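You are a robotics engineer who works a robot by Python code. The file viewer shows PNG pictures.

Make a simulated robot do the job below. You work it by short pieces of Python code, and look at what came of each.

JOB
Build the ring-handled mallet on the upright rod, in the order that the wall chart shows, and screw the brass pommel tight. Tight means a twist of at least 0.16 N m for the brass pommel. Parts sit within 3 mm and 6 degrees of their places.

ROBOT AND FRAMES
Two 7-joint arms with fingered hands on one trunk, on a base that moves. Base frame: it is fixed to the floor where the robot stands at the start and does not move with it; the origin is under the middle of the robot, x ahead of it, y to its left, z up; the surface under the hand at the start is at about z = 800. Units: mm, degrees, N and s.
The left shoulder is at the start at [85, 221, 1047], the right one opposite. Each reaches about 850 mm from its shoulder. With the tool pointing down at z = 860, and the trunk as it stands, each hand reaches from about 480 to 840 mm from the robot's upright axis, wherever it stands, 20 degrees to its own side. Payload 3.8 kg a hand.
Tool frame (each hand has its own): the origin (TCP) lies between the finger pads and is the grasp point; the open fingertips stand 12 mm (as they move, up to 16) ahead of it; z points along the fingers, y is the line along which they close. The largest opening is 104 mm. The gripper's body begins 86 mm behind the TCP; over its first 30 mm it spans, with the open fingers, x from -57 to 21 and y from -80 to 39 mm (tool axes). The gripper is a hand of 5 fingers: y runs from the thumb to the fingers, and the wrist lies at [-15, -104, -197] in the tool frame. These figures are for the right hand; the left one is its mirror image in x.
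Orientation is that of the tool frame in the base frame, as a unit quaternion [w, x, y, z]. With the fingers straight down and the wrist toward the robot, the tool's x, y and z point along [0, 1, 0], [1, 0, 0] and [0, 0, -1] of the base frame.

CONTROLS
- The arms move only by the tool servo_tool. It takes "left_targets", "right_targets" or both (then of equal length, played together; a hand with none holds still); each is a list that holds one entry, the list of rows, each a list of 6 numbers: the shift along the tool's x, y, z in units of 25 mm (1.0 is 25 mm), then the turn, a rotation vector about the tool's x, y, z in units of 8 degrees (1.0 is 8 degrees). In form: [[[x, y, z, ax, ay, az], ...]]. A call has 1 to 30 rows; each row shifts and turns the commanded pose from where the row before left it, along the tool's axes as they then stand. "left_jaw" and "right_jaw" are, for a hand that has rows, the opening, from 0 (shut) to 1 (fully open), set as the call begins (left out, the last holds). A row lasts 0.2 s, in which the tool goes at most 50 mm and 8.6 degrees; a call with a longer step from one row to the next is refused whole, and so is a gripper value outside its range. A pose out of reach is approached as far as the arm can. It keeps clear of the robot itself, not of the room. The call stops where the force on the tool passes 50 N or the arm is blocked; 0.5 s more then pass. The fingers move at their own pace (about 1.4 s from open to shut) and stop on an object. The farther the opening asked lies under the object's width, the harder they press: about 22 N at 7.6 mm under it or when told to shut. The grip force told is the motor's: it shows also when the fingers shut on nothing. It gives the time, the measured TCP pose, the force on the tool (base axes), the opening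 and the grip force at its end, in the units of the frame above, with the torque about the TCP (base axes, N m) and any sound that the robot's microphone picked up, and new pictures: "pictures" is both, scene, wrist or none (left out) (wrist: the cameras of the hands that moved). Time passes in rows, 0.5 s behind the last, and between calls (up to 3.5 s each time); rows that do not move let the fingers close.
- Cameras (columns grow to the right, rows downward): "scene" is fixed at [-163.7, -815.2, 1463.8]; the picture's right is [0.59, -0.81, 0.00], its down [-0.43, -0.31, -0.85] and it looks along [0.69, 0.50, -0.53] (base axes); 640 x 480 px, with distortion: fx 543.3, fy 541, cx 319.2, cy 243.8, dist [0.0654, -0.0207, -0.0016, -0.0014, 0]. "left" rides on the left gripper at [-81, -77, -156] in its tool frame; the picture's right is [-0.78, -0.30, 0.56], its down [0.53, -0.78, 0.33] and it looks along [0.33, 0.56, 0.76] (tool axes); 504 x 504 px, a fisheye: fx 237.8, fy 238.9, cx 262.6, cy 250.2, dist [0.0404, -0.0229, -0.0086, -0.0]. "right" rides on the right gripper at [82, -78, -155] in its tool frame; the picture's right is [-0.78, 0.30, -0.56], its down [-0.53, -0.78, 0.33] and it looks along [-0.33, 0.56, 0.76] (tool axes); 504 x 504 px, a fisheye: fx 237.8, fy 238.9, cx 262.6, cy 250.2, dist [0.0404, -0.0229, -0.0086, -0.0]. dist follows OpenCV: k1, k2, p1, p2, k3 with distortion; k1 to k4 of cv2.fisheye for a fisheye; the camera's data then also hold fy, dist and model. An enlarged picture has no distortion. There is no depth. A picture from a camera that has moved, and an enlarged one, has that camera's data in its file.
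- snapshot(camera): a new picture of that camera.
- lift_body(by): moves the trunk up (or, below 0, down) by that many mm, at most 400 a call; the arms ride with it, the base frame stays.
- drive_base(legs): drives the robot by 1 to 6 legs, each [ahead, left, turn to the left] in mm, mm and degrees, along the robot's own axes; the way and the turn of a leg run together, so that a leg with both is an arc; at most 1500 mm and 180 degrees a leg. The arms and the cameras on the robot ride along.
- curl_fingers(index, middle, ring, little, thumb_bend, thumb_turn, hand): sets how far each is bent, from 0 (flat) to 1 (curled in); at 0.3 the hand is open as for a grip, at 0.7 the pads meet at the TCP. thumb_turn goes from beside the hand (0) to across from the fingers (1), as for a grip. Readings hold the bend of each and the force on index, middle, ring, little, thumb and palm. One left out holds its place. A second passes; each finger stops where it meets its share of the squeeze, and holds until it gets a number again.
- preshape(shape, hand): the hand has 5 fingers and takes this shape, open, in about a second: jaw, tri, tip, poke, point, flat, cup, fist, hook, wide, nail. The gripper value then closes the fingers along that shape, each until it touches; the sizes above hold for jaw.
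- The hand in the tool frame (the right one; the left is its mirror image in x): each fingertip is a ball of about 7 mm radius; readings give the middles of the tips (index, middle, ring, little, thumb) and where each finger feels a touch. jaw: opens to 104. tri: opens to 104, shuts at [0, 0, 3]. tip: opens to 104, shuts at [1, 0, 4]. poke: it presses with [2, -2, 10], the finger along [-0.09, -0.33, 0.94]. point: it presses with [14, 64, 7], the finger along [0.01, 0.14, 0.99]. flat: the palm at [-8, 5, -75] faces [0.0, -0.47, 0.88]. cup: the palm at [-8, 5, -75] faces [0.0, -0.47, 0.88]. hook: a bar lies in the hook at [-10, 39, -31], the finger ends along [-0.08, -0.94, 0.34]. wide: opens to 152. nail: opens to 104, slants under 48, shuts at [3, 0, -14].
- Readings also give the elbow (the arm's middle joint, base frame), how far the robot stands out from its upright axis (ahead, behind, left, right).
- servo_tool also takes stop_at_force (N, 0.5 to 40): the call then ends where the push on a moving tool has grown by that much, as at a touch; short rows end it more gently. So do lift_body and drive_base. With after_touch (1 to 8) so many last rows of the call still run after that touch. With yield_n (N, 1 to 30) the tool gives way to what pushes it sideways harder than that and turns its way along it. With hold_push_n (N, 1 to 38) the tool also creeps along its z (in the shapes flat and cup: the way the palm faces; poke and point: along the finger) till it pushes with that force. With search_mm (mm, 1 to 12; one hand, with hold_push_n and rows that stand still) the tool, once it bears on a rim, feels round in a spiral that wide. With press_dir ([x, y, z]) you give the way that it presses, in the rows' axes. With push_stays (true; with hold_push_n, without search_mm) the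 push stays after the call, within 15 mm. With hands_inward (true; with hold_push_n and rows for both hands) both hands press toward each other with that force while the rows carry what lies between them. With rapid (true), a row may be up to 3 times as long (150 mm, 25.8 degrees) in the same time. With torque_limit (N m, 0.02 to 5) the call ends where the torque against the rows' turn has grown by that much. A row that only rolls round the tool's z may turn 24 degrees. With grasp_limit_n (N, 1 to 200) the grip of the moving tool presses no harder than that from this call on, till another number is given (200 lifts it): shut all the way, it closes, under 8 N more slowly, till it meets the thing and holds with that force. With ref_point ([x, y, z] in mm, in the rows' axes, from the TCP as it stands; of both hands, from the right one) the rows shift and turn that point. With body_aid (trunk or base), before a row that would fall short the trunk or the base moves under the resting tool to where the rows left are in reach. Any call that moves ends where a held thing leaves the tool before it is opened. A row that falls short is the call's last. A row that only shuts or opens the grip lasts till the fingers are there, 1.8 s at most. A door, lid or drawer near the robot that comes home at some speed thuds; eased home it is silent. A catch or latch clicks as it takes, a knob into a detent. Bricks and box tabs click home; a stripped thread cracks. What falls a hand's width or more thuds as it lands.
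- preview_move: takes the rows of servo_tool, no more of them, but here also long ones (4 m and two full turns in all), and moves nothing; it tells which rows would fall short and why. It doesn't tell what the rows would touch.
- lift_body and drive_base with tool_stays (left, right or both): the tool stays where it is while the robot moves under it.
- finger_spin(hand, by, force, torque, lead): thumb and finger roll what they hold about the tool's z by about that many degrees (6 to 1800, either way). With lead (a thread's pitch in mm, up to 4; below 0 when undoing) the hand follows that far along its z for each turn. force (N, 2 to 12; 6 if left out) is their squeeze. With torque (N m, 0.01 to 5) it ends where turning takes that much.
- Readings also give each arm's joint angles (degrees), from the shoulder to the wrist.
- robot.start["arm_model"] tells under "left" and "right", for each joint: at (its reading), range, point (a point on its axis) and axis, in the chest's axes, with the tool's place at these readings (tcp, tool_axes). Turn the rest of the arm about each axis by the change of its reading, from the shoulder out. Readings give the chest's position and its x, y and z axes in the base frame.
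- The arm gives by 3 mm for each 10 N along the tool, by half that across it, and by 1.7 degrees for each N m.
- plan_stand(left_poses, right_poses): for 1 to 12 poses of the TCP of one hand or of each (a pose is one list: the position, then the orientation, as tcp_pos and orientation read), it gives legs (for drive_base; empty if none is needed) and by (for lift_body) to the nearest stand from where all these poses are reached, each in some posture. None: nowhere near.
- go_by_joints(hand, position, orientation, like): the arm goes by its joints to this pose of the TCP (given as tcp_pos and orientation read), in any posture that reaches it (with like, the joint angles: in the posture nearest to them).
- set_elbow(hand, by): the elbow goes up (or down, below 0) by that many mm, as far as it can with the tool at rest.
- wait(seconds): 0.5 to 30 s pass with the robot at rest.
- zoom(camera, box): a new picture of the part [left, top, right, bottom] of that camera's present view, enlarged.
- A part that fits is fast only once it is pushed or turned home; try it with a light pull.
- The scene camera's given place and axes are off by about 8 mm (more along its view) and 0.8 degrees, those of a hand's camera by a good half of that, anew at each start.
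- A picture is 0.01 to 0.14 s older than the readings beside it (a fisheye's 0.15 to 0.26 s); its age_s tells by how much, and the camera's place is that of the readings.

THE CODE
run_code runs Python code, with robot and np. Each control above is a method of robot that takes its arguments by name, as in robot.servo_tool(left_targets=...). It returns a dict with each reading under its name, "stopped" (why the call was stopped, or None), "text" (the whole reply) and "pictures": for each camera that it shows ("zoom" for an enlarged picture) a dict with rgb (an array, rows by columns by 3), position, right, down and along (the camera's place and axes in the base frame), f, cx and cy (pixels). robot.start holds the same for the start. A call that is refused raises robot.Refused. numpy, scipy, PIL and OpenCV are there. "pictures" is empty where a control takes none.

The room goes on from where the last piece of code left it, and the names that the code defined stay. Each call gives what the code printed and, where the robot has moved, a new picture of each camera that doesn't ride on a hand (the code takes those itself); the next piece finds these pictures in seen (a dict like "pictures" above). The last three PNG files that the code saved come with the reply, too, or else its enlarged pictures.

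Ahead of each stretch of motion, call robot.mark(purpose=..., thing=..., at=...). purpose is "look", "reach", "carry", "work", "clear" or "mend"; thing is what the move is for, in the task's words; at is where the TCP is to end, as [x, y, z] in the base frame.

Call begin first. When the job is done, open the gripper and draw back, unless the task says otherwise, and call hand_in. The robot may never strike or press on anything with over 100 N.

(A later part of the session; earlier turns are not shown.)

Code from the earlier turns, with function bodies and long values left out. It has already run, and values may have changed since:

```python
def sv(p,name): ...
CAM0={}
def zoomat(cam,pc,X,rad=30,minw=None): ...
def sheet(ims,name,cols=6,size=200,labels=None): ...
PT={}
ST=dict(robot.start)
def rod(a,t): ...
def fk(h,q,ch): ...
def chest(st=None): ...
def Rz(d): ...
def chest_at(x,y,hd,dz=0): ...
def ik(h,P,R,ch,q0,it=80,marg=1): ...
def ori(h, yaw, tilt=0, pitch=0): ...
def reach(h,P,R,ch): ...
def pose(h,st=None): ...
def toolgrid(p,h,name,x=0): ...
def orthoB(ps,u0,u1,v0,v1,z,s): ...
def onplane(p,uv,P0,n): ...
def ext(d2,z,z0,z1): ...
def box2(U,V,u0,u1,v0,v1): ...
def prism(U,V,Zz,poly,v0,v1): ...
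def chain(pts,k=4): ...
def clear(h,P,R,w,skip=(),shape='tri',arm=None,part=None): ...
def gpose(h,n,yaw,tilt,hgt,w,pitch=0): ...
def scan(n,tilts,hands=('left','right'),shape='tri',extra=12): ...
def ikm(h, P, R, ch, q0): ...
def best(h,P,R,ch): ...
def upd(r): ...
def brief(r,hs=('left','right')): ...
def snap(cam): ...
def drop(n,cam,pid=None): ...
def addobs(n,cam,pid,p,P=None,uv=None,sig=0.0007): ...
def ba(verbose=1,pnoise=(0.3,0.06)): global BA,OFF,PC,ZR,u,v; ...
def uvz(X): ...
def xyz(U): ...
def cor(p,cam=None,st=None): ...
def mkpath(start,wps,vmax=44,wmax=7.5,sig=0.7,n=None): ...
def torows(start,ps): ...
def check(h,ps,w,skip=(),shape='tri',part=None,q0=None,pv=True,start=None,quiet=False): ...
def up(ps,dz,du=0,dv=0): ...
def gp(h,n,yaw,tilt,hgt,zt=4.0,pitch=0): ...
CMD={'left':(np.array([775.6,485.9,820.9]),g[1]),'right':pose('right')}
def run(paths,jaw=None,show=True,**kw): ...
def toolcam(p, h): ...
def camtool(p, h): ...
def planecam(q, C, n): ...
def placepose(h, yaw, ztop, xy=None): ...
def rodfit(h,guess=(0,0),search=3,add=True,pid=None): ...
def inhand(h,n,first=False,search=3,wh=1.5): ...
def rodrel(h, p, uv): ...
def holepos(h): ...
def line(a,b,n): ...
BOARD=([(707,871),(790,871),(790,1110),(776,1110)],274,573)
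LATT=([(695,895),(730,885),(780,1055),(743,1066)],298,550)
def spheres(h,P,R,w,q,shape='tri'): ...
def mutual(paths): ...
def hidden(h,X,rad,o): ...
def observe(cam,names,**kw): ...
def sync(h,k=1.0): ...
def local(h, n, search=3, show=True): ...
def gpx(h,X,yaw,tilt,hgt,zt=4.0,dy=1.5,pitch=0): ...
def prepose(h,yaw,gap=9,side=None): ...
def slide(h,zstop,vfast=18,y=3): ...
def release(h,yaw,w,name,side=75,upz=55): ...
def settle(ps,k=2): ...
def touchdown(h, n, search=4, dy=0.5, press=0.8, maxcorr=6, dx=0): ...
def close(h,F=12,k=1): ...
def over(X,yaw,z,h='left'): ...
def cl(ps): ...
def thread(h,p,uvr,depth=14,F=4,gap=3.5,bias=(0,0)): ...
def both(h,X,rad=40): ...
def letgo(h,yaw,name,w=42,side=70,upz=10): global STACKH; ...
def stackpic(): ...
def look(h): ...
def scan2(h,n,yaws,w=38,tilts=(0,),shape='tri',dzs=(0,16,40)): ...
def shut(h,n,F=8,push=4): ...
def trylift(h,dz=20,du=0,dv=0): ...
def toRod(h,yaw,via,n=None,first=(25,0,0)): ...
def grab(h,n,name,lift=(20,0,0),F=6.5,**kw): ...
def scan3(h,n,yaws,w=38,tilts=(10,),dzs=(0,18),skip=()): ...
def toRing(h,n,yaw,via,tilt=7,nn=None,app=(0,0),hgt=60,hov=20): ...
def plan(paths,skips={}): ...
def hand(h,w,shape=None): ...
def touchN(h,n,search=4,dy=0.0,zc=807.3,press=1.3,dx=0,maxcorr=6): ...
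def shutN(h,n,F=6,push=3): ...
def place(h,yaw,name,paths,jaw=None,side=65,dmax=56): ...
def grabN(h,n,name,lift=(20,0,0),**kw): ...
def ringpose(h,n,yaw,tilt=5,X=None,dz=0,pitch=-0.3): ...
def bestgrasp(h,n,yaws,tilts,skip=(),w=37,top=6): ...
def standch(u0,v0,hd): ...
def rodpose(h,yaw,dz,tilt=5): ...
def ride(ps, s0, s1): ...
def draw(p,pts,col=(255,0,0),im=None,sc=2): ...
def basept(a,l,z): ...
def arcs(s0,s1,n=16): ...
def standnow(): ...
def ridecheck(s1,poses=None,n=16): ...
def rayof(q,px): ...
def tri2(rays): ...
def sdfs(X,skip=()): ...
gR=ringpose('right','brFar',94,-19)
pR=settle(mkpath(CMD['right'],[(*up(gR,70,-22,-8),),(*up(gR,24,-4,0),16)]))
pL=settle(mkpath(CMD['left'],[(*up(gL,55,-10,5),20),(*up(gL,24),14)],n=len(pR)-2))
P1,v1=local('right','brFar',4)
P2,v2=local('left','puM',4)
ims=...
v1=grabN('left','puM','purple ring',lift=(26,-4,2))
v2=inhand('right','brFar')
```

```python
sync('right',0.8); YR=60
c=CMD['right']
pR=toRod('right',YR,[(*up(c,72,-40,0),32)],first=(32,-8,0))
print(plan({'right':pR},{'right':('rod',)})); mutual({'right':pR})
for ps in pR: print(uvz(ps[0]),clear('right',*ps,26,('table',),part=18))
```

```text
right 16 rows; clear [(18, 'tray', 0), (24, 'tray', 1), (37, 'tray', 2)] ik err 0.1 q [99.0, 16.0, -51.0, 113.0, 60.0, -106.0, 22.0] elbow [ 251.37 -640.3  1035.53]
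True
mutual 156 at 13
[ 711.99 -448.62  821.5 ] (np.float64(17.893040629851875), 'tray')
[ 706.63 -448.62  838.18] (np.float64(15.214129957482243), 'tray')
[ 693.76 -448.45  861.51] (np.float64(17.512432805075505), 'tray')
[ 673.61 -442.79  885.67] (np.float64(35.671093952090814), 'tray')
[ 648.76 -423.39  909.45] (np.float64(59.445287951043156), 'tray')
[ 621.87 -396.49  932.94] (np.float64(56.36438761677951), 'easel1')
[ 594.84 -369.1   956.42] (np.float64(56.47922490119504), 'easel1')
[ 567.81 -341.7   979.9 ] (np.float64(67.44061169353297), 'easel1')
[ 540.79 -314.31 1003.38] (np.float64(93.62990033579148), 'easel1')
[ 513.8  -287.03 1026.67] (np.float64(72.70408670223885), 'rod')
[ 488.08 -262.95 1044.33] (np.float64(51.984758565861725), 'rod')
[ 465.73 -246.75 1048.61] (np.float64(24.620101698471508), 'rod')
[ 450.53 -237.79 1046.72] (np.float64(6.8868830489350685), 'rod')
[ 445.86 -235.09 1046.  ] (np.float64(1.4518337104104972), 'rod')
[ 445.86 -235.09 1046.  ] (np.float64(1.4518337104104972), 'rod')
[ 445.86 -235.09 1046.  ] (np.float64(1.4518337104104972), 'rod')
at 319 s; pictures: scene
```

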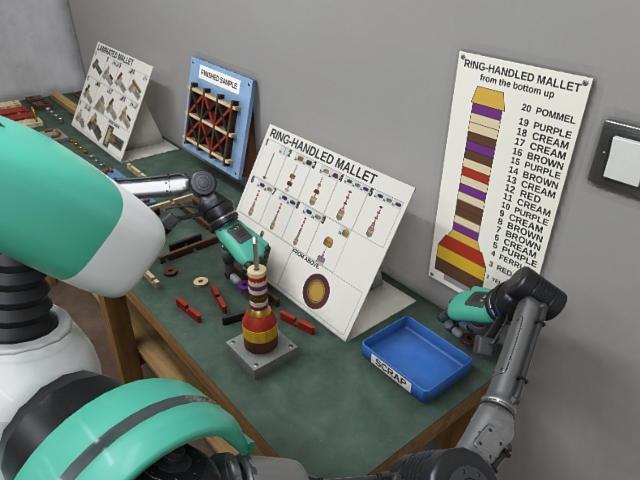

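```python
ims=place('right',YR,'brown ring',{'right':pR},dmax=16)
sheet(ims+[stackpic(),snap('right')['rgb']],'s.png',cols=4,size=400)
```

```text
t 322.5 stopped: None
  right tcp [374.1, -338.1, 1043.7] F [0.1, 0.1, -0.6] T [0.01, 0.02, -0.03] w 24.0 grip 3.0 ff [3.4, 0.1, 0.1, 0.0, 3.4, 0.0] 
    q [103.2, 19.2, -55.1, 113.5, 63.9, -101.6, 24.8] elbow [246.2, -653.9, 1058.8] tips [[1.5, 18.7, -13.9], [-7.5, -2.5, -54.1], [2.9, -20.9, -15.1]]
   ["right joints allow a turn about the tool's z of: [130.0, -140.0]"]
   err right [-2.18  0.45 -2.3 ] [-0.12, -0.2, 0.27]
in hand right brFar C [0.27, -0.28, -15.79] moved [-0.06, -0.54, 0.02] r 14.68 4.40
rod seen [-2.36  0.3   0.  ]
rod [ 357.82 -321.86 1044.31] move [-13.74  14.39  -1.64]
t 325.6 stopped: None
  right tcp [361.3, -323.3, 1024.5] F [0.4, -0.6, 0.3] T [0.01, 0.0, 0.0] w 24.1 grip 3.4 ff [3.4, 0.1, 0.0, 0.0, 2.9, 0.0] 
    q [105.6, 20.1, -60.1, 116.5, 65.2, -98.8, 30.0] elbow [247.0, -656.7, 1062.6] tips [[2.0, 19.3, -13.4], [-8.4, -2.4, -54.0], [2.9, -20.9, -15.1]]
   ["right joints allow a turn about the tool's z of: [130.0, -150.0]"]
   err right [-1.24  0.86 -0.36] [-0.08, -0.09, 0.26]
hole top [ 356.51 -321.01 1038.79] bottom under tip by 14.1
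letgo None [-0.3, -0.8, -0.4] []
at 328 s; pictures: scene, s.png
```

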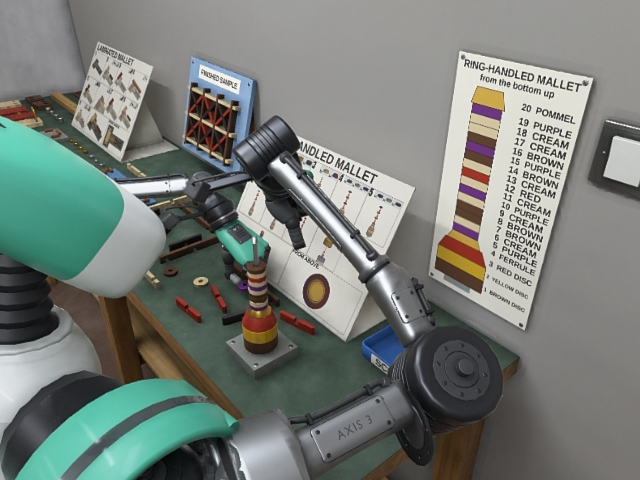

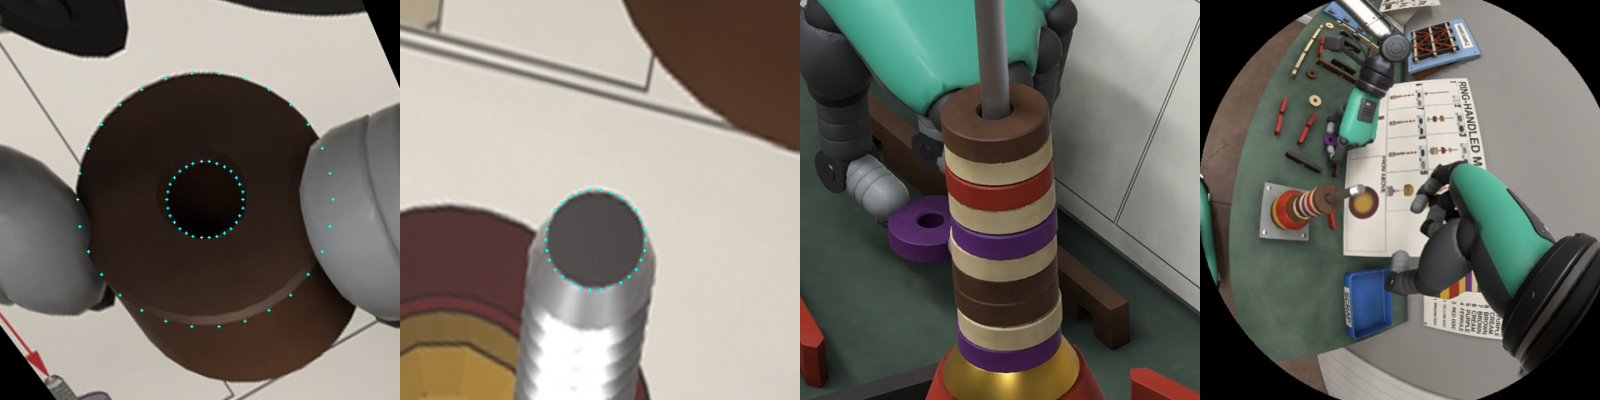

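```python
def baserel(a,l,z):
    x,y,h0=ST['robot x, y, heading']; return np.array([x,y,0])+Rz(h0)@[a,l,z]
sync('left',0.8); sync('right',0.8); YL=-60
h0=ST['robot x, y, heading'][2]
park=(baserel(380,-430,885),ori('right',h0+5,0,0)); c=CMD['right']
pR=mkpath(c,[(up(c,0,5,-70)[0],c[1]),(*park,)],vmax=47)
pL=toRod('left',YL,[],first=(45,-8,4),n=len(pR)-1)
print(len(pR),len(pL),uvz(park[0]),best('right',*park,chest()))
print(plan({'right':pR,'left':pL},{'left':('rod',)}))
for i in range(len(pL)): print(uvz(pL[i][0]),clear('left',*pL[i],26,('table',)),uvz(pR[min(i,len(pR)-1)][0]))
```

```text
13 14 [ 431.92 -704.7   885.  ] (array([ 98.83, 123.69, -78.36, 132.75,  93.57, -55.26,   5.52]), np.float64(11.250404247729676))
right 13 rows; clear [(55, 'rod', 0), (62, 'rod', 1), (83, 'rod', 2)] ik err 0.2 q [75.0, 129.0, -64.0, 133.0, 103.0, -42.0, 3.0] elbow [-182.4  -787.22 1136.93]
left 14 rows; clear [(25, 'strip', 0), (36, 'strip', 1), (55, 'easel1', 2)] ik err 0.2 q [124.0, 48.0, -79.0, 108.0, 112.0, -72.0, -5.0] elbow [ 231.86   63.47 1121.21]
mutual 167 at 0
True
[496.51 -69.2  823.01] (np.float64(25.059689035909784), 'strip') [ 484.54 -267.73 1033.83]
[494.08 -68.06 836.79] (np.float64(36.24606978963593), 'strip') [ 486.31 -299.13 1032.99]
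[490.88 -70.09 859.16] (np.float64(55.292614060163515), 'easel1') [ 485.57 -340.87 1026.4 ]
[488.83 -83.35 888.1 ] (np.float64(70.34596333445472), 'easel1') [ 480.68 -382.01 1012.49]
[ 487.79 -104.84  920.75] (np.float64(74.30000541776809), 'stack') [ 474.54 -422.7   996.43]
[ 486.88 -128.26  954.87] (np.float64(61.0166427669964), 'stack') [ 468.26 -464.26  980.01]
[ 485.98 -151.68  989.  ] (np.float64(58.72442119286936), 'rod') [ 462.11 -504.95  963.93]
[ 484.33 -174.07 1020.82] (np.float64(59.40213021161242), 'rod') [ 455.96 -545.64  947.85]
[ 476.81 -193.08 1041.61] (np.float64(49.90555040225211), 'rod') [ 449.68 -587.19  931.43]
[ 461.59 -206.01 1045.47] (np.float64(32.38916283232568), 'rod') [ 443.53 -627.88  915.36]
[ 449.33 -213.22 1043.79] (np.float64(20.39510145692669), 'rod') [ 437.53 -667.59  899.66]
[ 445.42 -215.48 1043.19] (np.float64(17.03295944943381), 'rod') [ 433.26 -695.86  888.5 ]
[ 445.42 -215.48 1043.19] (np.float64(17.03295944943381), 'rod') [ 431.92 -704.7   885.  ]
[ 445.42 -215.48 1043.19] (np.float64(17.03295944943381), 'rod') [ 431.92 -704.7   885.  ]
at 328 s; pictures: scene
```

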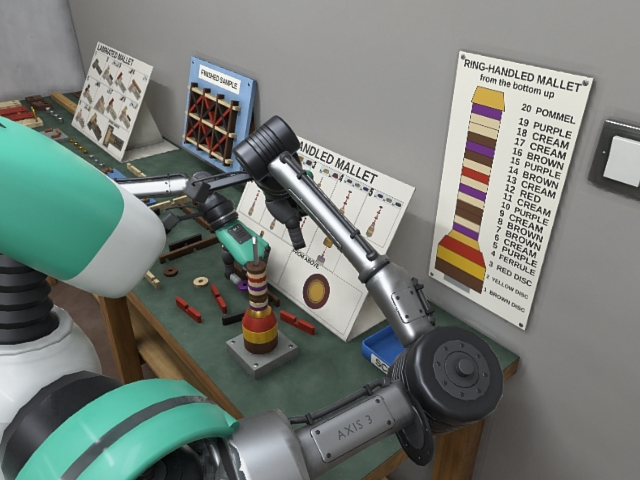

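```python
for a_,l_,z_ in [(480,-400,880),(520,-380,880),(450,-450,880),(500,-420,900)]:
    for yw in (0,25,45):
        pk=(baserel(a_,l_,z_),ori('right',h0+yw,-8,0)); q,m=best('right',*pk,chest()); print(a_,l_,z_,yw,round(m),np.round(q),np.round(uvz(pk[0])),np.round(uvz(ride(pk,standnow(),np.array([-10,-60,0]))[0])))
```

```text
480 -400 880 0 18 [ 57. 103. -40. 126.  73. -57.  33.] [ 526. -659.  880.] [ 470. -460.  880.]
480 -400 880 25 24 [ 65. 104. -50. 120.  95. -49.  -8.] [ 526. -659.  880.] [ 470. -460.  880.]
480 -400 880 45 32 [ 66. 101. -50. 112. 113. -54. -40.] [ 526. -659.  880.] [ 470. -460.  880.]
520 -380 880 0 24 [ 50.  88. -28. 120.  66. -69.  32.] [ 562. -633.  880.] [ 510. -440.  880.]
520 -380 880 25 30 [ 50.  93. -31. 114.  88. -56.  -3.] [ 562. -633.  880.] [ 510. -440.  880.]
520 -380 880 45 37 [ 49.  89. -28. 107. 104. -60. -33.] [ 562. -633.  880.] [ 510. -440.  880.]
450 -450 880 0 19 [ 74. 111. -59. 125.  79. -52.  22.] [ 504. -713.  880.] [ 440. -510.  880.]
450 -450 880 25 27 [ 81. 110. -65. 117. 103. -50. -21.] [ 504. -713.  880.] [ 440. -510.  880.]
450 -450 880 45 35 [ 82. 106. -66. 109. 118. -58. -50.] [ 504. -713.  880.] [ 440. -510.  880.]
500 -420 900 0 25 [ 54. 100. -34. 119.  76. -60.  27.] [ 549. -676.  900.] [ 490. -480.  900.]
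500 -420 900 25 31 [ 61. 101. -42. 113.  98. -54. -12.] [ 549. -676.  900.] [ 490. -480.  900.]
500 -420 900 45 40 [ 62.  97. -41. 104. 113. -60. -42.] [ 549. -676.  900.] [ 490. -480.  900.]
at 328 s; pictures: none, as the robot has not moved
```

```python
park=(baserel(500,-420,900),ori('right',h0+42,-8,0)); c=CMD['right']
pR=mkpath(c,[(up(c,0,10,-70)[0],c[1]),(*park,)],vmax=46)
pL=toRod('left',YL,[],first=(45,-8,4))
ok=plan({'right':pR,'left':pL},{'left':('rod',)}); assert ok
ims=place('left',YL,'purple ring',{'right':pR,'left':pL},dmax=24)
sheet(ims+[stackpic(),snap('left')['rgb']],'s.png',cols=4,size=400)
```

```text
right 12 rows; clear [(55, 'rod', 0), (65, 'rod', 1), (91, 'rod', 2)] ik err 0.2 q [65.0, 97.0, -44.0, 106.0, 111.0, -59.0, -38.0] elbow [ -52.59 -846.41 1071.37]
left 13 rows; clear [(26, 'strip', 0), (39, 'strip', 1), (59, 'easel1', 2)] ik err 0.0 q [124.0, 48.0, -79.0, 108.0, 112.0, -72.0, -5.0] elbow [ 231.86   63.47 1121.2 ]
mutual 167 at 0
t 330.9 stopped: None
  right tcp [366.9, -791.9, 900.3] F [0.4, -0.4, 0.3] T [-0.03, 0.01, -0.01] w 40.2 grip 0.1 ff [0.0, 0.0, 0.0, 0.1, 0.0, 0.0] 
    q [65.1, 97.1, -44.1, 106.0, 110.4, -59.1, -37.3] elbow [-48.2, -850.6, 1071.3] tips [[1.3, 26.5, -12.8], [-7.8, -4.0, -47.1], [0.9, -28.7, -16.0]]
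  left tcp [379.6, -319.8, 1044.1] F [0.6, 0.4, 0.4] T [-0.02, 0.02, -0.01] w 24.0 grip 5.7 ff [5.7, 0.1, 0.0, 0.0, 5.8, 0.0] 
    q [125.2, 48.0, -79.3, 108.4, 112.4, -71.9, -4.5] elbow [229.3, 65.4, 1122.5] tips [[-2.0, 19.0, -13.5], [9.6, -1.9, -59.2], [-1.7, -20.9, -14.9]]
   ["left joints allow a turn about the tool's z of: [110.0, -200.0]", "right joints allow a turn about the tool's z of: [120.0, -150.0]"]
   err right [ 0.02 -1.12  0.3 ] [-0.17, -0.11, 0.12]
   err left [-1.11 -0.36  0.91] [0.0, 0.16, -0.03]
in hand left puM C [-2.22, -3.02, -17.78] moved [0.16, 0.02, 0.01] r 14.72 4.50
rod seen [0.16 0.19 0.  ]
rod [ 359.73 -321.85 1044.97] move [-17.33  -3.22  -5.53]
t 334.3 stopped: None
  left tcp [363.0, -322.3, 1010.3] F [0.1, -0.9, 0.0] T [0.02, 0.02, -0.02] w 24.0 grip 5.8 ff [5.9, 0.1, 0.0, 0.0, 6.1, 0.0] 
    q [121.6, 50.8, -80.5, 115.4, 108.6, -67.9, -1.7] elbow [225.6, 73.3, 1110.9] tips [[-2.0, 19.0, -13.5], [9.6, -1.9, -59.2], [-1.7, -20.9, -14.9]]
   ["left joints allow a turn about the tool's z of: [150.0, -200.0]"]
   err left [-0.38  0.36  0.14] [0.0, 0.16, -0.03]
hole top [ 359.58 -320.38 1026.83] bottom under tip by 26.0
letgo None [0.4, -0.7, 0.0] []
at 337 s; pictures: scene, s.png
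```

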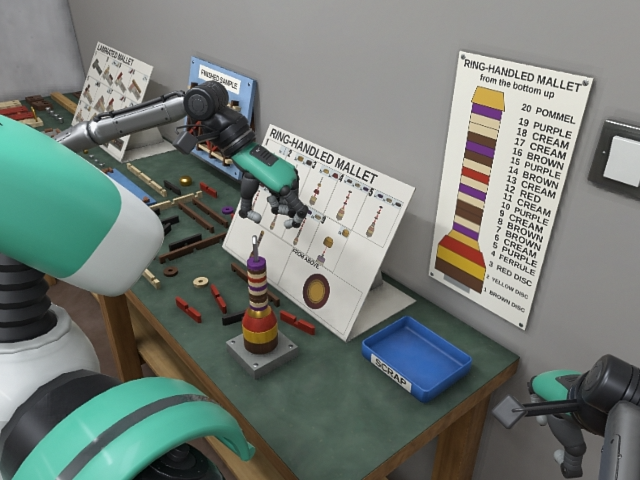

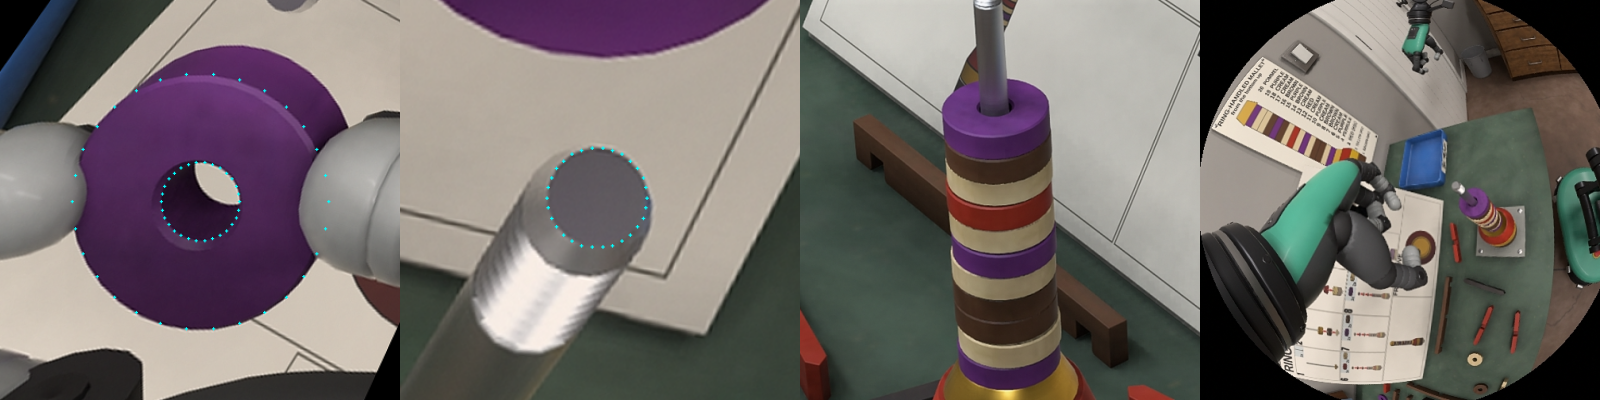

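```python
bestgrasp('left','brL',range(-100,-20,4),(0,2,4),top=6); bestgrasp('left','crA',range(-100,20,4),(0,3,5),top=12,skip=('brL',))
sync('left',0.8); c=CMD['left']
gL=ringpose('left','brL',-64,3)
pL=settle(mkpath(c,[(up(c,-5,-5,55)[0],c[1]),(*up(gL,65,0,-10),),(*up(gL,24),16)]))
print(plan({'left':pL},{'left':('brL',)}),best('left',*gL,chest()))
```

```text
brL left yaw -64 tilt 4 strip:10 crA:18 easel1:81
brL left yaw -64 tilt 2 strip:9 crA:18 easel1:83
brL left yaw -64 tilt 0 strip:9 crA:18 easel1:84
brL left yaw -68 tilt 0 strip:7 crA:18 easel1:84
brL left yaw -68 tilt 2 strip:7 crA:18 easel1:82
brL left yaw -60 tilt 4 strip:7 crA:19 easel1:82
crA left yaw -12 tilt 0 strip:25 easel1:62 stack:159
crA left yaw -12 tilt 3 strip:25 easel1:62 stack:166
crA left yaw -12 tilt 5 strip:25 easel1:62 stack:170
crA left yaw -8 tilt 0 strip:24 easel1:61 stack:150
crA left yaw -8 tilt 3 strip:24 easel1:61 stack:157
crA left yaw -8 tilt 5 strip:24 easel1:61 stack:162
crA left yaw -16 tilt 0 strip:24 easel1:63 stack:167
crA left yaw -16 tilt 3 strip:24 easel1:63 stack:174
crA left yaw -16 tilt 5 strip:24 easel1:63 stack:179
crA left yaw -4 tilt 5 strip:24 easel1:61 stack:154
crA left yaw -4 tilt 3 strip:24 easel1:61 stack:149
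crA left yaw -4 tilt 0 strip:24 easel1:61 stack:141
left 15 rows; clear [(17, 'strip', 12), (17, 'strip', 13), (17, 'strip', 14)] ik err 0.2 q [96.0, 80.0, -85.0, 89.0, 124.0, -73.0, -69.0] elbow [ 115.94  158.38 1037.06]
True (array([ 54.15,  74.1 , -38.17,  88.43, 112.97, -78.7 , -67.09]), np.float64(36.29767501731388))
at 337 s; pictures: scene
```

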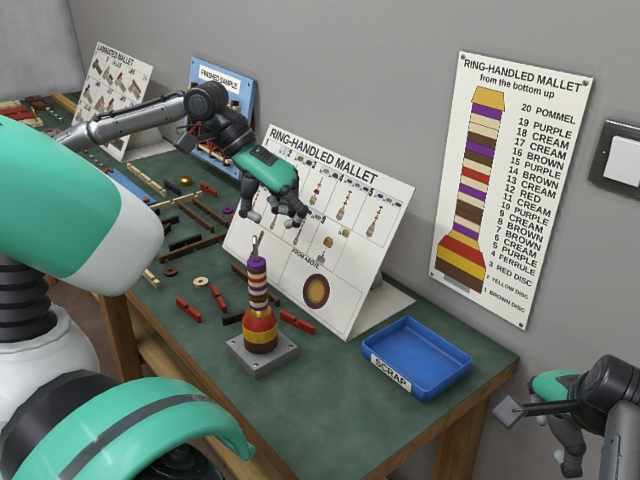

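```python
robot.mark(purpose='reach',thing='brown ring',at=gL[0].tolist())
r=run({'left':pL},jaw={'left':39})
v1=grabN('left','brL','brown ring',lift=(26,0,-4))
sheet([v1]+both('left',holepos('left'),60),'s.png',cols=3,size=450)
```

```text
t 339.6 stopped: None
  left tcp [437.2, -4.3, 816.7] F [0.2, 0.1, 0.3] T [0.03, 0.0, -0.01] w 38.5 grip 0.1 ff [0.0, 0.1, 0.0, 0.0, 0.0, 0.0] 
    q [90.0, 79.3, -79.1, 88.7, 123.1, -73.3, -69.3] elbow [112.7, 156.5, 1037.8] tips [[-1.2, 27.2, -12.7], [8.9, -2.8, -48.7], [-2.4, -27.5, -14.5]]
   ["left joints allow a turn about the tool's z of: [120.0, -220.0]"]
   err left [ 0.63 -0.6  -0.72] [0.07, -0.31, 0.28]
seen [-0.32  3.32  0.  ] r 14.80 4.55 move [ -1.27   1.7  -25.15]
t 341.0 stopped: None
  left tcp [436.6, -2.0, 793.1] F [0.1, 0.8, 2.8] T [-0.03, 0.01, 0.01] w 38.4 grip 0.1 ff [2.0, 0.0, 0.0, 0.1, 1.0, 0.1] 
    q [87.2, 79.1, -79.7, 88.1, 123.4, -70.7, -71.8] elbow [112.7, 158.4, 1030.8] tips [[-2.5, 27.8, -14.1], [8.9, -2.8, -48.7], [-2.4, -27.5, -14.5]]
   ["left joints allow a turn about the tool's z of: [120.0, -210.0]"]
   err left [1.3  0.01 0.83] [0.08, -0.42, 0.39]
t 342.7 stopped: None
  left tcp [437.1, -2.0, 792.9] F [0.8, 0.4, 3.8] T [-0.02, -0.01, -0.01] w 25.0 grip 6.2 ff [7.9, 0.0, 0.1, 0.0, 7.4, 0.1] 
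    q [87.2, 79.0, -79.7, 88.0, 123.4, -70.7, -71.7] elbow [116.6, 155.6, 1029.7] tips [[-2.7, 19.1, -13.8], [9.4, -3.0, -54.7], [-1.7, -21.0, -15.2]]
   ["left joints allow a turn about the tool's z of: [120.0, -210.0]"]
   err left [1.8  0.01 0.63] [0.07, -0.31, 0.39]
in hand left brL C [-1.62, -1.64, -16.29] moved [-0.41, 0.23, 0.02] r 14.97 4.55
t 344.1 stopped: None
  left tcp [436.6, -5.6, 818.9] F [0.5, 0.8, 0.2] T [0.04, -0.01, -0.01] w 24.1 grip 5.9 ff [6.4, 0.0, 0.0, 0.1, 6.4, 0.0] 
    q [88.9, 79.6, -77.8, 89.5, 122.8, -73.3, -68.9] elbow [115.5, 159.1, 1037.2] tips [[-2.7, 18.8, -12.8], [9.7, -1.6, -59.0], [-1.7, -21.0, -15.2]]
   ["left joints allow a turn about the tool's z of: [120.0, -220.0]"]
   err left [0.49 0.28 0.  ] [0.01, -0.11, -0.11]
in hand left brL C [-2.3, -1.93, -16.75] moved [-0.66, -0.29, 0.03] r 14.82 4.54
width 25.0 -> 24.1
at 344 s; pictures: scene, s.png
```

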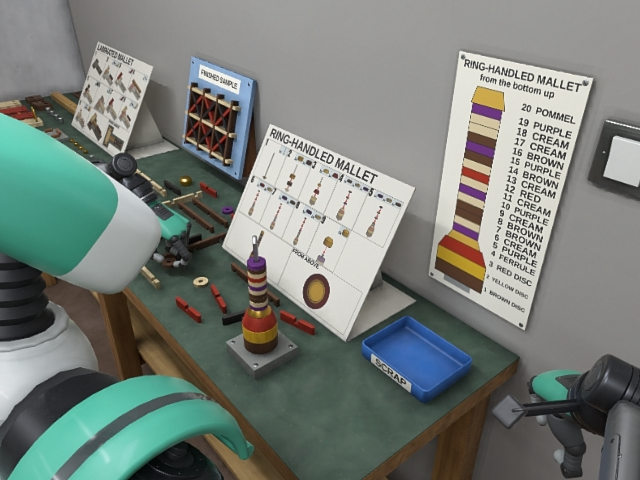

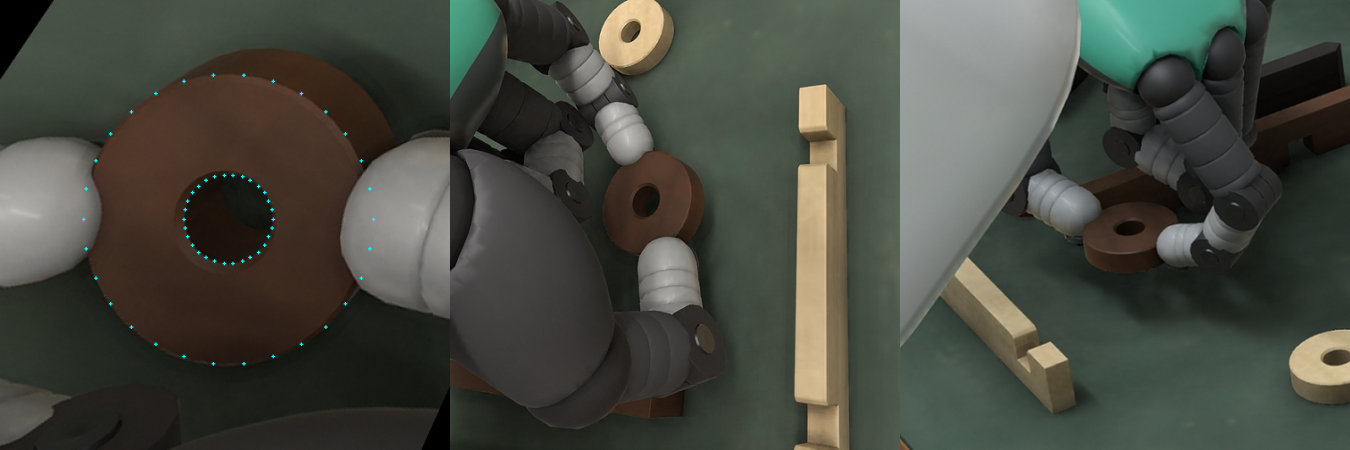

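```python
sync('left',0.7); YL=-55
pL=toRod('left',YL,[],first=(30,0,-8))
ok=plan({'left':pL},{'left':('rod',)}); assert ok
print([round(clear('left',*ps,26,('table',))[0]) for ps in pL])
ims=place('left',YL,'brown ring',{'left':pL},dmax=46)
sheet(ims+[stackpic(),snap('left')['rgb']],'s.png',cols=4,size=400)
```

```text
left 15 rows; clear [(24, 'strip', 0), (40, 'strip', 1), (56, 'stack', 12)] ik err 0.0 q [116.0, 48.0, -71.0, 108.0, 108.0, -75.0, 2.0] elbow [ 236.34   62.21 1104.07]
[24, 40, 63, 84, 106, 125, 96, 77, 64, 53, 37, 22, 18, 18, 18]
t 347.2 stopped: None
  left tcp [377.3, -318.8, 1043.4] F [0.1, 0.0, 0.2] T [0.04, 0.0, -0.03] w 24.3 grip 6.0 ff [6.3, 0.0, 0.0, 0.1, 6.3, 0.0] 
    q [116.3, 47.6, -71.1, 108.4, 108.6, -75.5, 2.3] elbow [235.8, 60.1, 1104.0] tips [[-2.7, 18.8, -12.8], [9.7, -1.6, -59.0], [-1.7, -21.0, -15.2]]
   ["left joints allow a turn about the tool's z of: [110.0, -190.0]"]
   err left [-1.32 -1.68 -0.63] [-0.1, 0.33, -0.04]
in hand left brL C [-2.16, -1.96, -16.76] moved [0.14, -0.03, -0.01] r 14.87 4.54
rod seen [-0.6  0.6  0. ]
rod [ 358.66 -321.23 1045.61] move [-15.89  -3.9   -4.63]
t 350.7 stopped: None
  left tcp [360.3, -321.9, 990.1] F [-0.2, 0.0, 0.2] T [0.0, 0.01, -0.01] w 24.3 grip 6.1 ff [7.1, 0.0, 0.0, 0.0, 7.1, 0.0] 
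    q [111.7, 51.4, -73.8, 116.8, 104.0, -69.5, 4.8] elbow [230.1, 73.4, 1080.0] tips [[-2.0, 18.5, -14.1], [9.7, -1.6, -59.0], [-1.7, -21.0, -15.2]]
   ["left joints allow a turn about the tool's z of: [160.0, -200.0]"]
   err left [-2.44 -0.88  0.2 ] [-0.11, 0.33, -0.15]
hole top [ 358.84 -320.41 1007.03] bottom under tip by 45.8
letgo None [-1.0, -0.8, -0.3] []
at 353 s; pictures: scene, s.png
```

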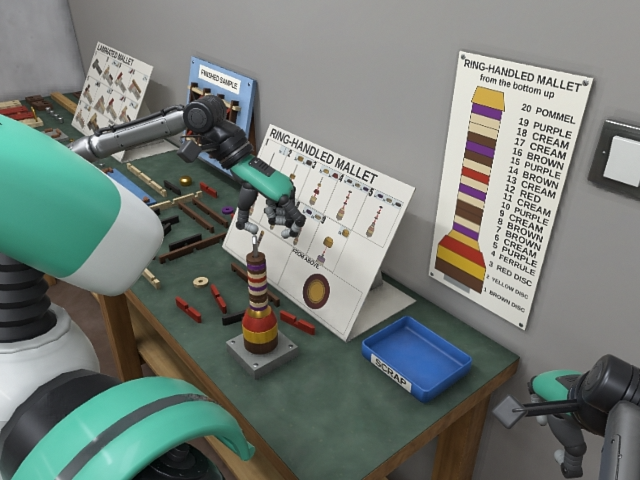

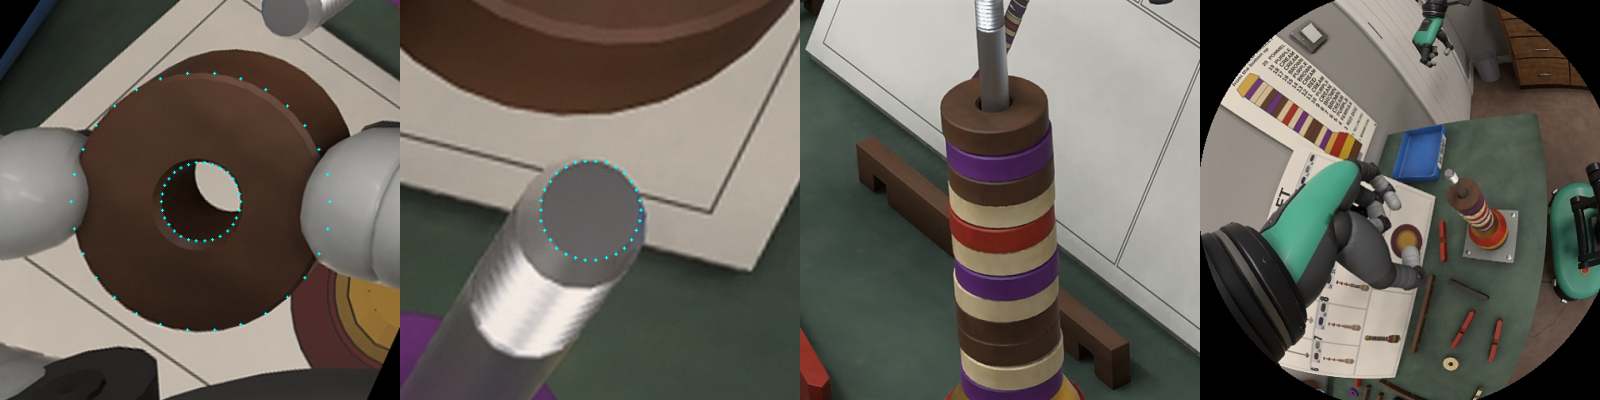

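```python
P1,vis=local('left','crA',5); 
scan3('left','crA',range(-70,0,8),tilts=(4,),dzs=(0,))
for yw in (-55,-40,-25): print(yw,best('left',*ringpose('left','crA',yw,4),chest()))
```

```text
local left crA d [2.75 2.77 0.  ] r 14.99 4.55 tool [ 109.11 -196.53  181.27]
crA left 4 -70 strip:-5 easel1:54 plate:149
crA left 4 -62 strip:0 easel1:54 plate:151
crA left 4 -54 strip:6 easel1:55 plate:155
crA left 4 -46 strip:10 easel1:57 plate:159
crA left 4 -38 strip:15 easel1:60 plate:164
crA left 4 -30 strip:19 easel1:64 plate:170
crA left 4 -22 strip:22 easel1:64 plate:177
crA left 4 -14 strip:24 easel1:62 stack:172
crA left 4 -6 strip:24 easel1:60 stack:156
-55 (array([ 53.76,  69.12, -37.99,  98.14, 103.44, -70.58, -46.22]), np.float64(44.42429342209451))
-40 (array([ 46.5 ,  73.75, -33.32, 105.42,  97.19, -61.1 , -28.95]), np.float64(38.57855378738921))
-25 (array([ 40.03,  77.56, -29.33, 112.25,  86.81, -54.17,  -7.77]), np.float64(31.753751605437913))
at 353 s; pictures: 949_zoom.png
```

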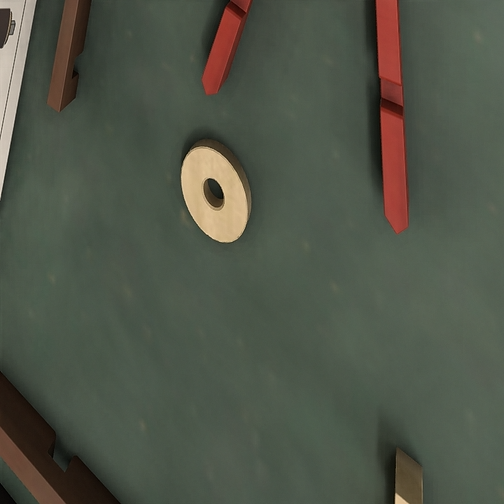

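```python
PT['crA'][:2]+=[0.5,1.8]
sync('left',0.8); c=CMD['left']
gL=ringpose('left','crA',-34,4)
pL=settle(mkpath(c,[(up(c,-8,0,50)[0],c[1]),(*up(gL,65,0,-10),),(*up(gL,24),16)]))
ok=plan({'left':pL},{'left':('crA',)}); assert ok
robot.mark(purpose='reach',thing='cream ring',at=gL[0].tolist())
r=run({'left':pL},jaw={'left':39})
v1=grabN('left','crA','cream ring',lift=(26,0,-4))
sheet([v1]+both('left',holepos('left'),60),'s.png',cols=3,size=450)
```

```text
left 13 rows; clear [(22, 'strip', 10), (22, 'strip', 11), (22, 'strip', 12)] ik err 0.2 q [92.0, 82.0, -82.0, 109.0, 104.0, -52.0, -22.0] elbow [ 104.05  161.99 1037.63]
t 355.6 stopped: None
  left tcp [446.6, -81.9, 818.1] F [0.2, 0.2, 0.2] T [-0.02, 0.02, -0.03] w 40.0 grip 0.1 ff [0.0, 0.0, 0.1, 0.0, 0.0, 0.0] 
    q [88.9, 82.0, -78.8, 108.5, 103.0, -52.0, -21.8] elbow [104.3, 163.4, 1039.0] tips [[-0.4, 26.3, -12.9], [9.9, -3.6, -46.8], [-0.4, -26.6, -15.6]]
   ["left joints allow a turn about the tool's z of: [160.0, -180.0]"]
   err left [-0.23  0.13  0.7 ] [0.16, -0.15, -0.2]
seen [-1.19  0.78  0.  ] r 14.78 4.53 move [ -1.12  -0.77 -26.16]
t 357.1 stopped: None
  left tcp [446.1, -83.5, 792.1] F [-0.4, 0.5, 3.8] T [0.02, -0.03, -0.05] w 40.5 grip 0.1 ff [2.2, 0.1, 0.0, 0.0, 2.3, 0.0] 
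    q [86.2, 81.4, -80.0, 108.1, 101.9, -48.5, -22.7] elbow [107.1, 161.1, 1030.0] tips [[-1.2, 27.2, -13.9], [9.9, -3.6, -46.8], [-0.4, -26.6, -15.6]]
   ["left joints allow a turn about the tool's z of: [160.0, -170.0]"]
   err left [ 0.38 -0.69  0.87] [0.09, -0.29, -0.04]
t 358.8 stopped: None
  left tcp [446.2, -83.2, 791.8] F [-0.8, 0.4, 2.9] T [0.03, 0.03, 0.01] w 25.1 grip 5.6 ff [6.7, 0.0, 0.0, 0.0, 8.5, 0.0] 
    q [86.2, 81.4, -80.0, 108.0, 101.9, -48.7, -22.7] elbow [107.1, 161.1, 1030.0] tips [[-3.2, 19.4, -14.1], [8.9, -5.0, -54.1], [-2.0, -21.6, -15.7]]
   ["left joints allow a turn about the tool's z of: [160.0, -170.0]"]
   err left [ 0.48 -0.39  0.57] [0.27, -0.11, -0.05]
in hand left crA C [-2.55, -2.42, -17.78] moved [-1.2, -0.97, 0.07] r 14.84 4.55
t 360.2 stopped: None
  left tcp [445.4, -86.8, 818.0] F [0.3, -0.4, -0.2] T [0.02, 0.01, 0.0] w 24.8 grip 5.9 ff [6.0, 0.0, 0.0, 0.0, 6.0, 0.1] 
    q [87.9, 81.8, -77.8, 109.3, 102.1, -51.8, -20.6] elbow [102.8, 160.0, 1035.5] tips [[-3.2, 19.4, -14.1], [9.5, -3.4, -59.1], [-2.0, -21.6, -15.7]]
   ["left joints allow a turn about the tool's z of: [160.0, -190.0]"]
   err left [0.19 0.28 0.2 ] [-0.07, -0.15, 0.0]
in hand left crA C [-2.88, -2.63, -18.02] moved [-0.31, -0.21, 0.02] r 14.82 4.55
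width 25.1 -> 24.8
at 360 s; pictures: scene, s.png
```

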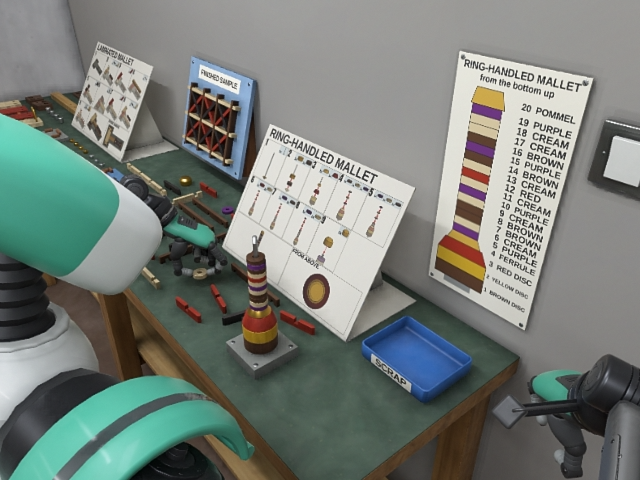

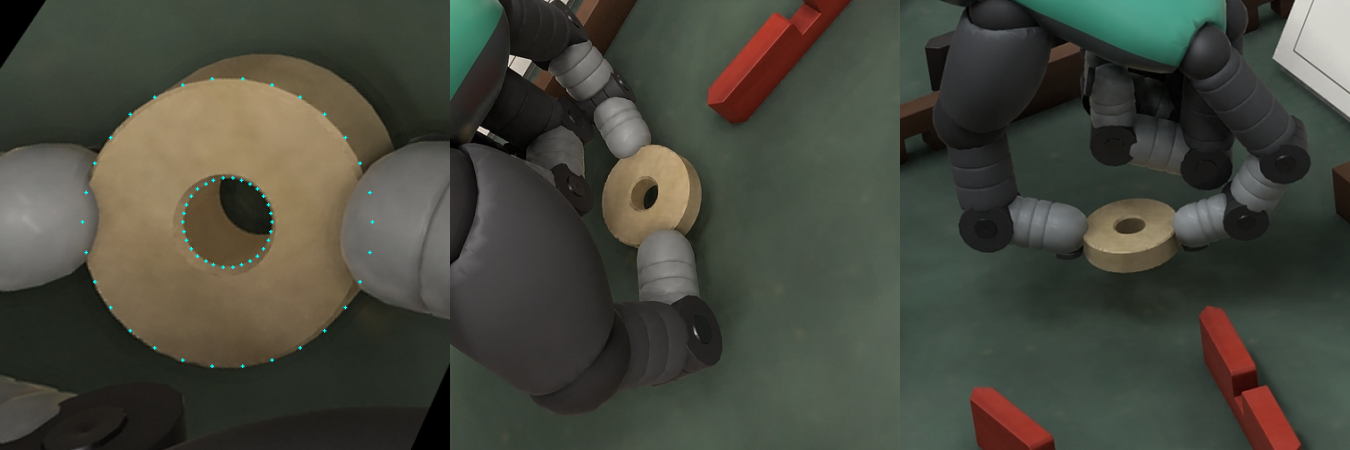

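```python
sync('left',0.7); YL=-50
pL=toRod('left',YL,[],first=(30,3,-5))
ok=plan({'left':pL},{'left':('rod',)}); assert ok
print([round(clear('left',*ps,26,('table',))[0]) for ps in pL])
ims=place('left',YL,'cream ring',{'left':pL},dmax=38)
sheet(ims+[stackpic(),snap('left')['rgb']],'s.png',cols=4,size=400)
```

```text
left 14 rows; clear [(21, 'strip', 0), (33, 'strip', 1), (47, 'stack', 11)] ik err 0.0 q [113.0, 48.0, -67.0, 110.0, 104.0, -77.0, 9.0] elbow [ 239.26   61.7  1092.78]
[21, 33, 56, 85, 110, 97, 77, 65, 53, 35, 21, 17, 17, 17]
t 363.1 stopped: None
  left tcp [379.3, -313.9, 1043.4] F [1.3, -0.1, -0.5] T [0.0, 0.02, 0.01] w 24.8 grip 5.9 ff [5.8, 0.1, 0.0, 0.1, 5.8, 0.0] 
    q [113.3, 47.7, -67.2, 109.7, 104.5, -77.7, 8.7] elbow [241.7, 62.6, 1093.2] tips [[-3.2, 19.4, -14.1], [9.5, -3.4, -59.1], [-2.0, -21.6, -15.7]]
   ["left joints allow a turn about the tool's z of: [110.0, -180.0]"]
   err left [0.74 2.1  0.7 ] [0.19, -0.08, 0.13]
in hand left crA C [-2.77, -2.5, -18.03] moved [0.1, 0.14, -0.01] r 14.78 4.51
rod seen [-1.73  0.28  0.  ]
rod [ 358.17 -321.98 1044.29] move [-17.02  -8.06  -4.65]
t 366.5 stopped: None
  left tcp [360.6, -323.2, 998.5] F [0.5, 0.1, 0.5] T [0.01, -0.05, 0.0] w 24.8 grip 5.9 ff [6.5, 0.1, 0.1, 0.0, 8.4, 0.1] 
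    q [110.2, 50.5, -70.2, 117.4, 100.6, -72.2, 12.0] elbow [231.2, 73.8, 1077.3] tips [[-3.2, 19.4, -14.1], [9.5, -3.4, -59.1], [-2.0, -21.6, -15.7]]
   ["left joints allow a turn about the tool's z of: [160.0, -190.0]"]
   err left [-0.94  0.86  1.95] [0.08, -0.1, 0.13]
hole top [ 358.82 -321.54 1016.46] bottom under tip by 36.4
letgo None [-0.1, 0.1, -0.3] []
at 369 s; pictures: scene, s.png
```

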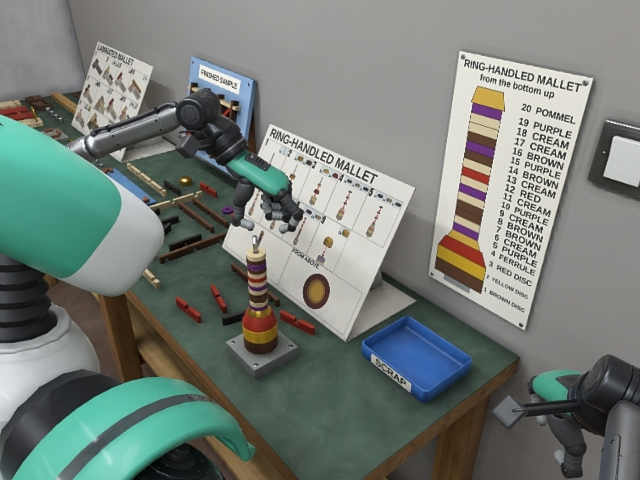

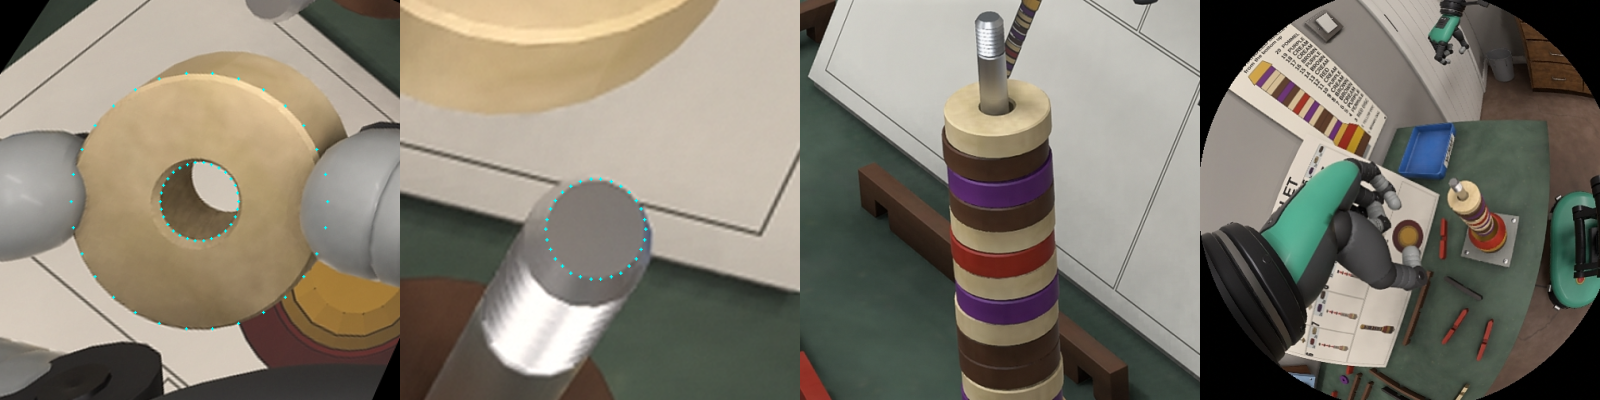

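```python
print(BOARD,LATT,uvz(PT['pom']))
cands={'crB':ringpose('left','crBoard',-48,0),'puFar':ringpose('left','puFar',-70,-18),'pom0':gp('left','pom',0,0,10),'pom-90':gp('left','pom',-90,-25,10),'rod-50':rodpose('left',-50,10,0),'rod-50t':rodpose('left',-50,10,-20),'rod-20':rodpose('left',-20,10,0)}
for st in [(-10,-60,0),(-10,-100,0),(-10,-140,0),(-10,-100,5),(-10,-140,8),(-10,-180,10),(10,-140,8),(-30,-100,3)]:
    ch=standch(*st); print(st,{k:round(best('left',*g,ch)[1]) for k,g in cands.items()})
```

```text
([(707, 871), (790, 871), (790, 1110), (776, 1110)], 274, 573) ([(695, 895), (730, 885), (780, 1055), (743, 1066)], 298, 550) [662.24 481.27 824.14]
(-10, -60, 0) {'crB': 30, 'puFar': 49, 'pom0': 47, 'pom-90': -129, 'rod-50': 33, 'rod-50t': 27, 'rod-20': 28}
(-10, -100, 0) {'crB': 37, 'puFar': 47, 'pom0': 30, 'pom-90': -201, 'rod-50': 41, 'rod-50t': 34, 'rod-20': 32}
(-10, -140, 0) {'crB': 36, 'puFar': 43, 'pom0': -21, 'pom-90': -320, 'rod-50': 36, 'rod-50t': 33, 'rod-20': 31}
(-10, -100, 5) {'crB': 39, 'puFar': 46, 'pom0': -1, 'pom-90': -207, 'rod-50': 35, 'rod-50t': 30, 'rod-20': 30}
(-10, -140, 8) {'crB': 40, 'puFar': 34, 'pom0': -68, 'pom-90': -280, 'rod-50': 39, 'rod-50t': 34, 'rod-20': 33}
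(-10, -180, 10) {'crB': 42, 'puFar': -10, 'pom0': -118, 'pom-90': -157, 'rod-50': 40, 'rod-50t': 35, 'rod-20': 34}
(10, -140, 8) {'crB': 37, 'puFar': 44, 'pom0': -27, 'pom-90': -244, 'rod-50': 39, 'rod-50t': 34, 'rod-20': 34}
(-30, -100, 3) {'crB': 39, 'puFar': 44, 'pom0': -16, 'pom-90': -132, 'rod-50': 36, 'rod-50t': 31, 'rod-20': 31}
at 369 s; pictures: none, as the robot has not moved
```

```python
res=[]
for yw in range(0,80,8):
    row=[]
    for t in (0,4,8,12):
        g=gp('left','pom',yw,t,7); Hs=hand('left',42,'tip'); X=g[0]+Hs[:,:3]@g[1].T; D=sdfs(X,('pom','table')); m={k:(d-Hs[:,3]).min() for k,d in D.items()}
        row.append(' '.join('%s:%.0f'%(k[:4],m[k]) for k in sorted(m,key=m.get)[:3]))
    print(yw,' | '.join(row))
cands={'crB':ringpose('left','crBoard',-48,0),'puFar':ringpose('left','puFar',-70,-18),'puFar50':ringpose('left','puFar',50,8),'pom50':gp('left','pom',50,8,10),'pom35':gp('left','pom',35,8,10),'rod-50':rodpose('left',-50,10,0),'rod-50t':rodpose('left',-50,10,-20),'rod-20':rodpose('left',-20,10,8)}
for st in [(-10,-60,0),(-10,-90,0),(-10,-120,0),(-10,-120,5)]:
    ch=standch(*st); print(st,{k:round(best('left',*g,ch)[1]) for k,g in cands.items()})
bestgrasp('left','puFar',range(-100,80,5),(-20,-15,-10,-5,0,5,10,15),top=14)
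p_=zoomat('scene',cor(CAM0['scene'],'scene'),PT['pom'],30); sv(p_,'s.png')
```

```text
0 latt:1 stri:2 boar:2 | latt:1 boar:2 stri:2 | latt:1 boar:1 stri:2 | latt:1 boar:1 stri:2
8 latt:0 boar:1 stri:2 | boar:1 latt:1 stri:2 | boar:1 stri:2 latt:2 | boar:2 stri:2 latt:3
16 latt:-1 boar:0 stri:3 | boar:1 latt:1 stri:2 | boar:1 stri:2 latt:3 | stri:2 boar:2 latt:4
24 latt:-1 boar:0 stri:4 | latt:1 boar:1 stri:4 | boar:2 latt:3 stri:3 | stri:3 boar:4 latt:5
32 latt:-1 boar:1 stri:6 | latt:2 boar:2 stri:5 | boar:4 latt:4 stri:5 | stri:4 boar:6 latt:6
40 latt:-1 boar:2 stri:8 | latt:3 boar:4 stri:8 | latt:6 boar:6 stri:7 | stri:6 latt:8 boar:9
48 latt:-0 boar:4 stri:11 | latt:4 boar:6 stri:11 | latt:7 boar:9 stri:10 | stri:9 latt:11 boar:12
56 latt:1 boar:6 stri:15 | latt:6 boar:9 stri:14 | latt:10 boar:12 stri:13 | stri:12 latt:13 boar:15
64 latt:-12 boar:7 stri:18 | latt:0 boar:12 stri:18 | latt:12 boar:16 stri:16 | stri:14 latt:16 boar:19
72 latt:-28 boar:-9 stri:20 | latt:-15 boar:4 stri:21 | latt:-1 boar:17 stri:18 | latt:12 stri:14 boar:23
(-10, -60, 0) {'crB': 30, 'puFar': 49, 'puFar50': 36, 'pom50': 48, 'pom35': 53, 'rod-50': 33, 'rod-50t': 27, 'rod-20': 32}
(-10, -90, 0) {'crB': 36, 'puFar': 47, 'puFar50': 38, 'pom50': 49, 'pom35': 52, 'rod-50': 39, 'rod-50t': 33, 'rod-20': 34}
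(-10, -120, 0) {'crB': 38, 'puFar': 45, 'puFar50': 40, 'pom50': 47, 'pom35': 42, 'rod-50': 38, 'rod-50t': 34, 'rod-20': 35}
(-10, -120, 5) {'crB': 38, 'puFar': 45, 'puFar50': 40, 'pom50': 39, 'pom35': 34, 'rod-50': 38, 'rod-50t': 33, 'rod-20': 37}
puFar left yaw -70 tilt -20 strip:8 board:10 lattic:17
puFar left yaw -70 tilt -15 board:7 strip:10 lattic:11
puFar left yaw -75 tilt -15 strip:6 lattic:9 board:10
puFar left yaw -65 tilt -20 strip:5 board:7 lattic:17
puFar left yaw -75 tilt -20 strip:5 board:13 lattic:17
puFar left yaw -65 tilt -15 board:4 strip:6 lattic:10
puFar left yaw -80 tilt -15 strip:3 lattic:7 board:9
puFar left yaw -70 tilt -10 lattic:2 board:4 strip:11
puFar left yaw -60 tilt -20 strip:2 board:4 lattic:17
puFar left yaw -80 tilt -20 strip:2 board:12 lattic:15
puFar left yaw -65 tilt -10 board:1 lattic:3 strip:8
puFar left yaw -60 tilt -15 board:1 strip:3 lattic:9
puFar left yaw -75 tilt -10 lattic:0 board:7 strip:8
puFar left yaw -85 tilt -15 strip:-1 lattic:5 board:8
at 369 s; pictures: s.png
```

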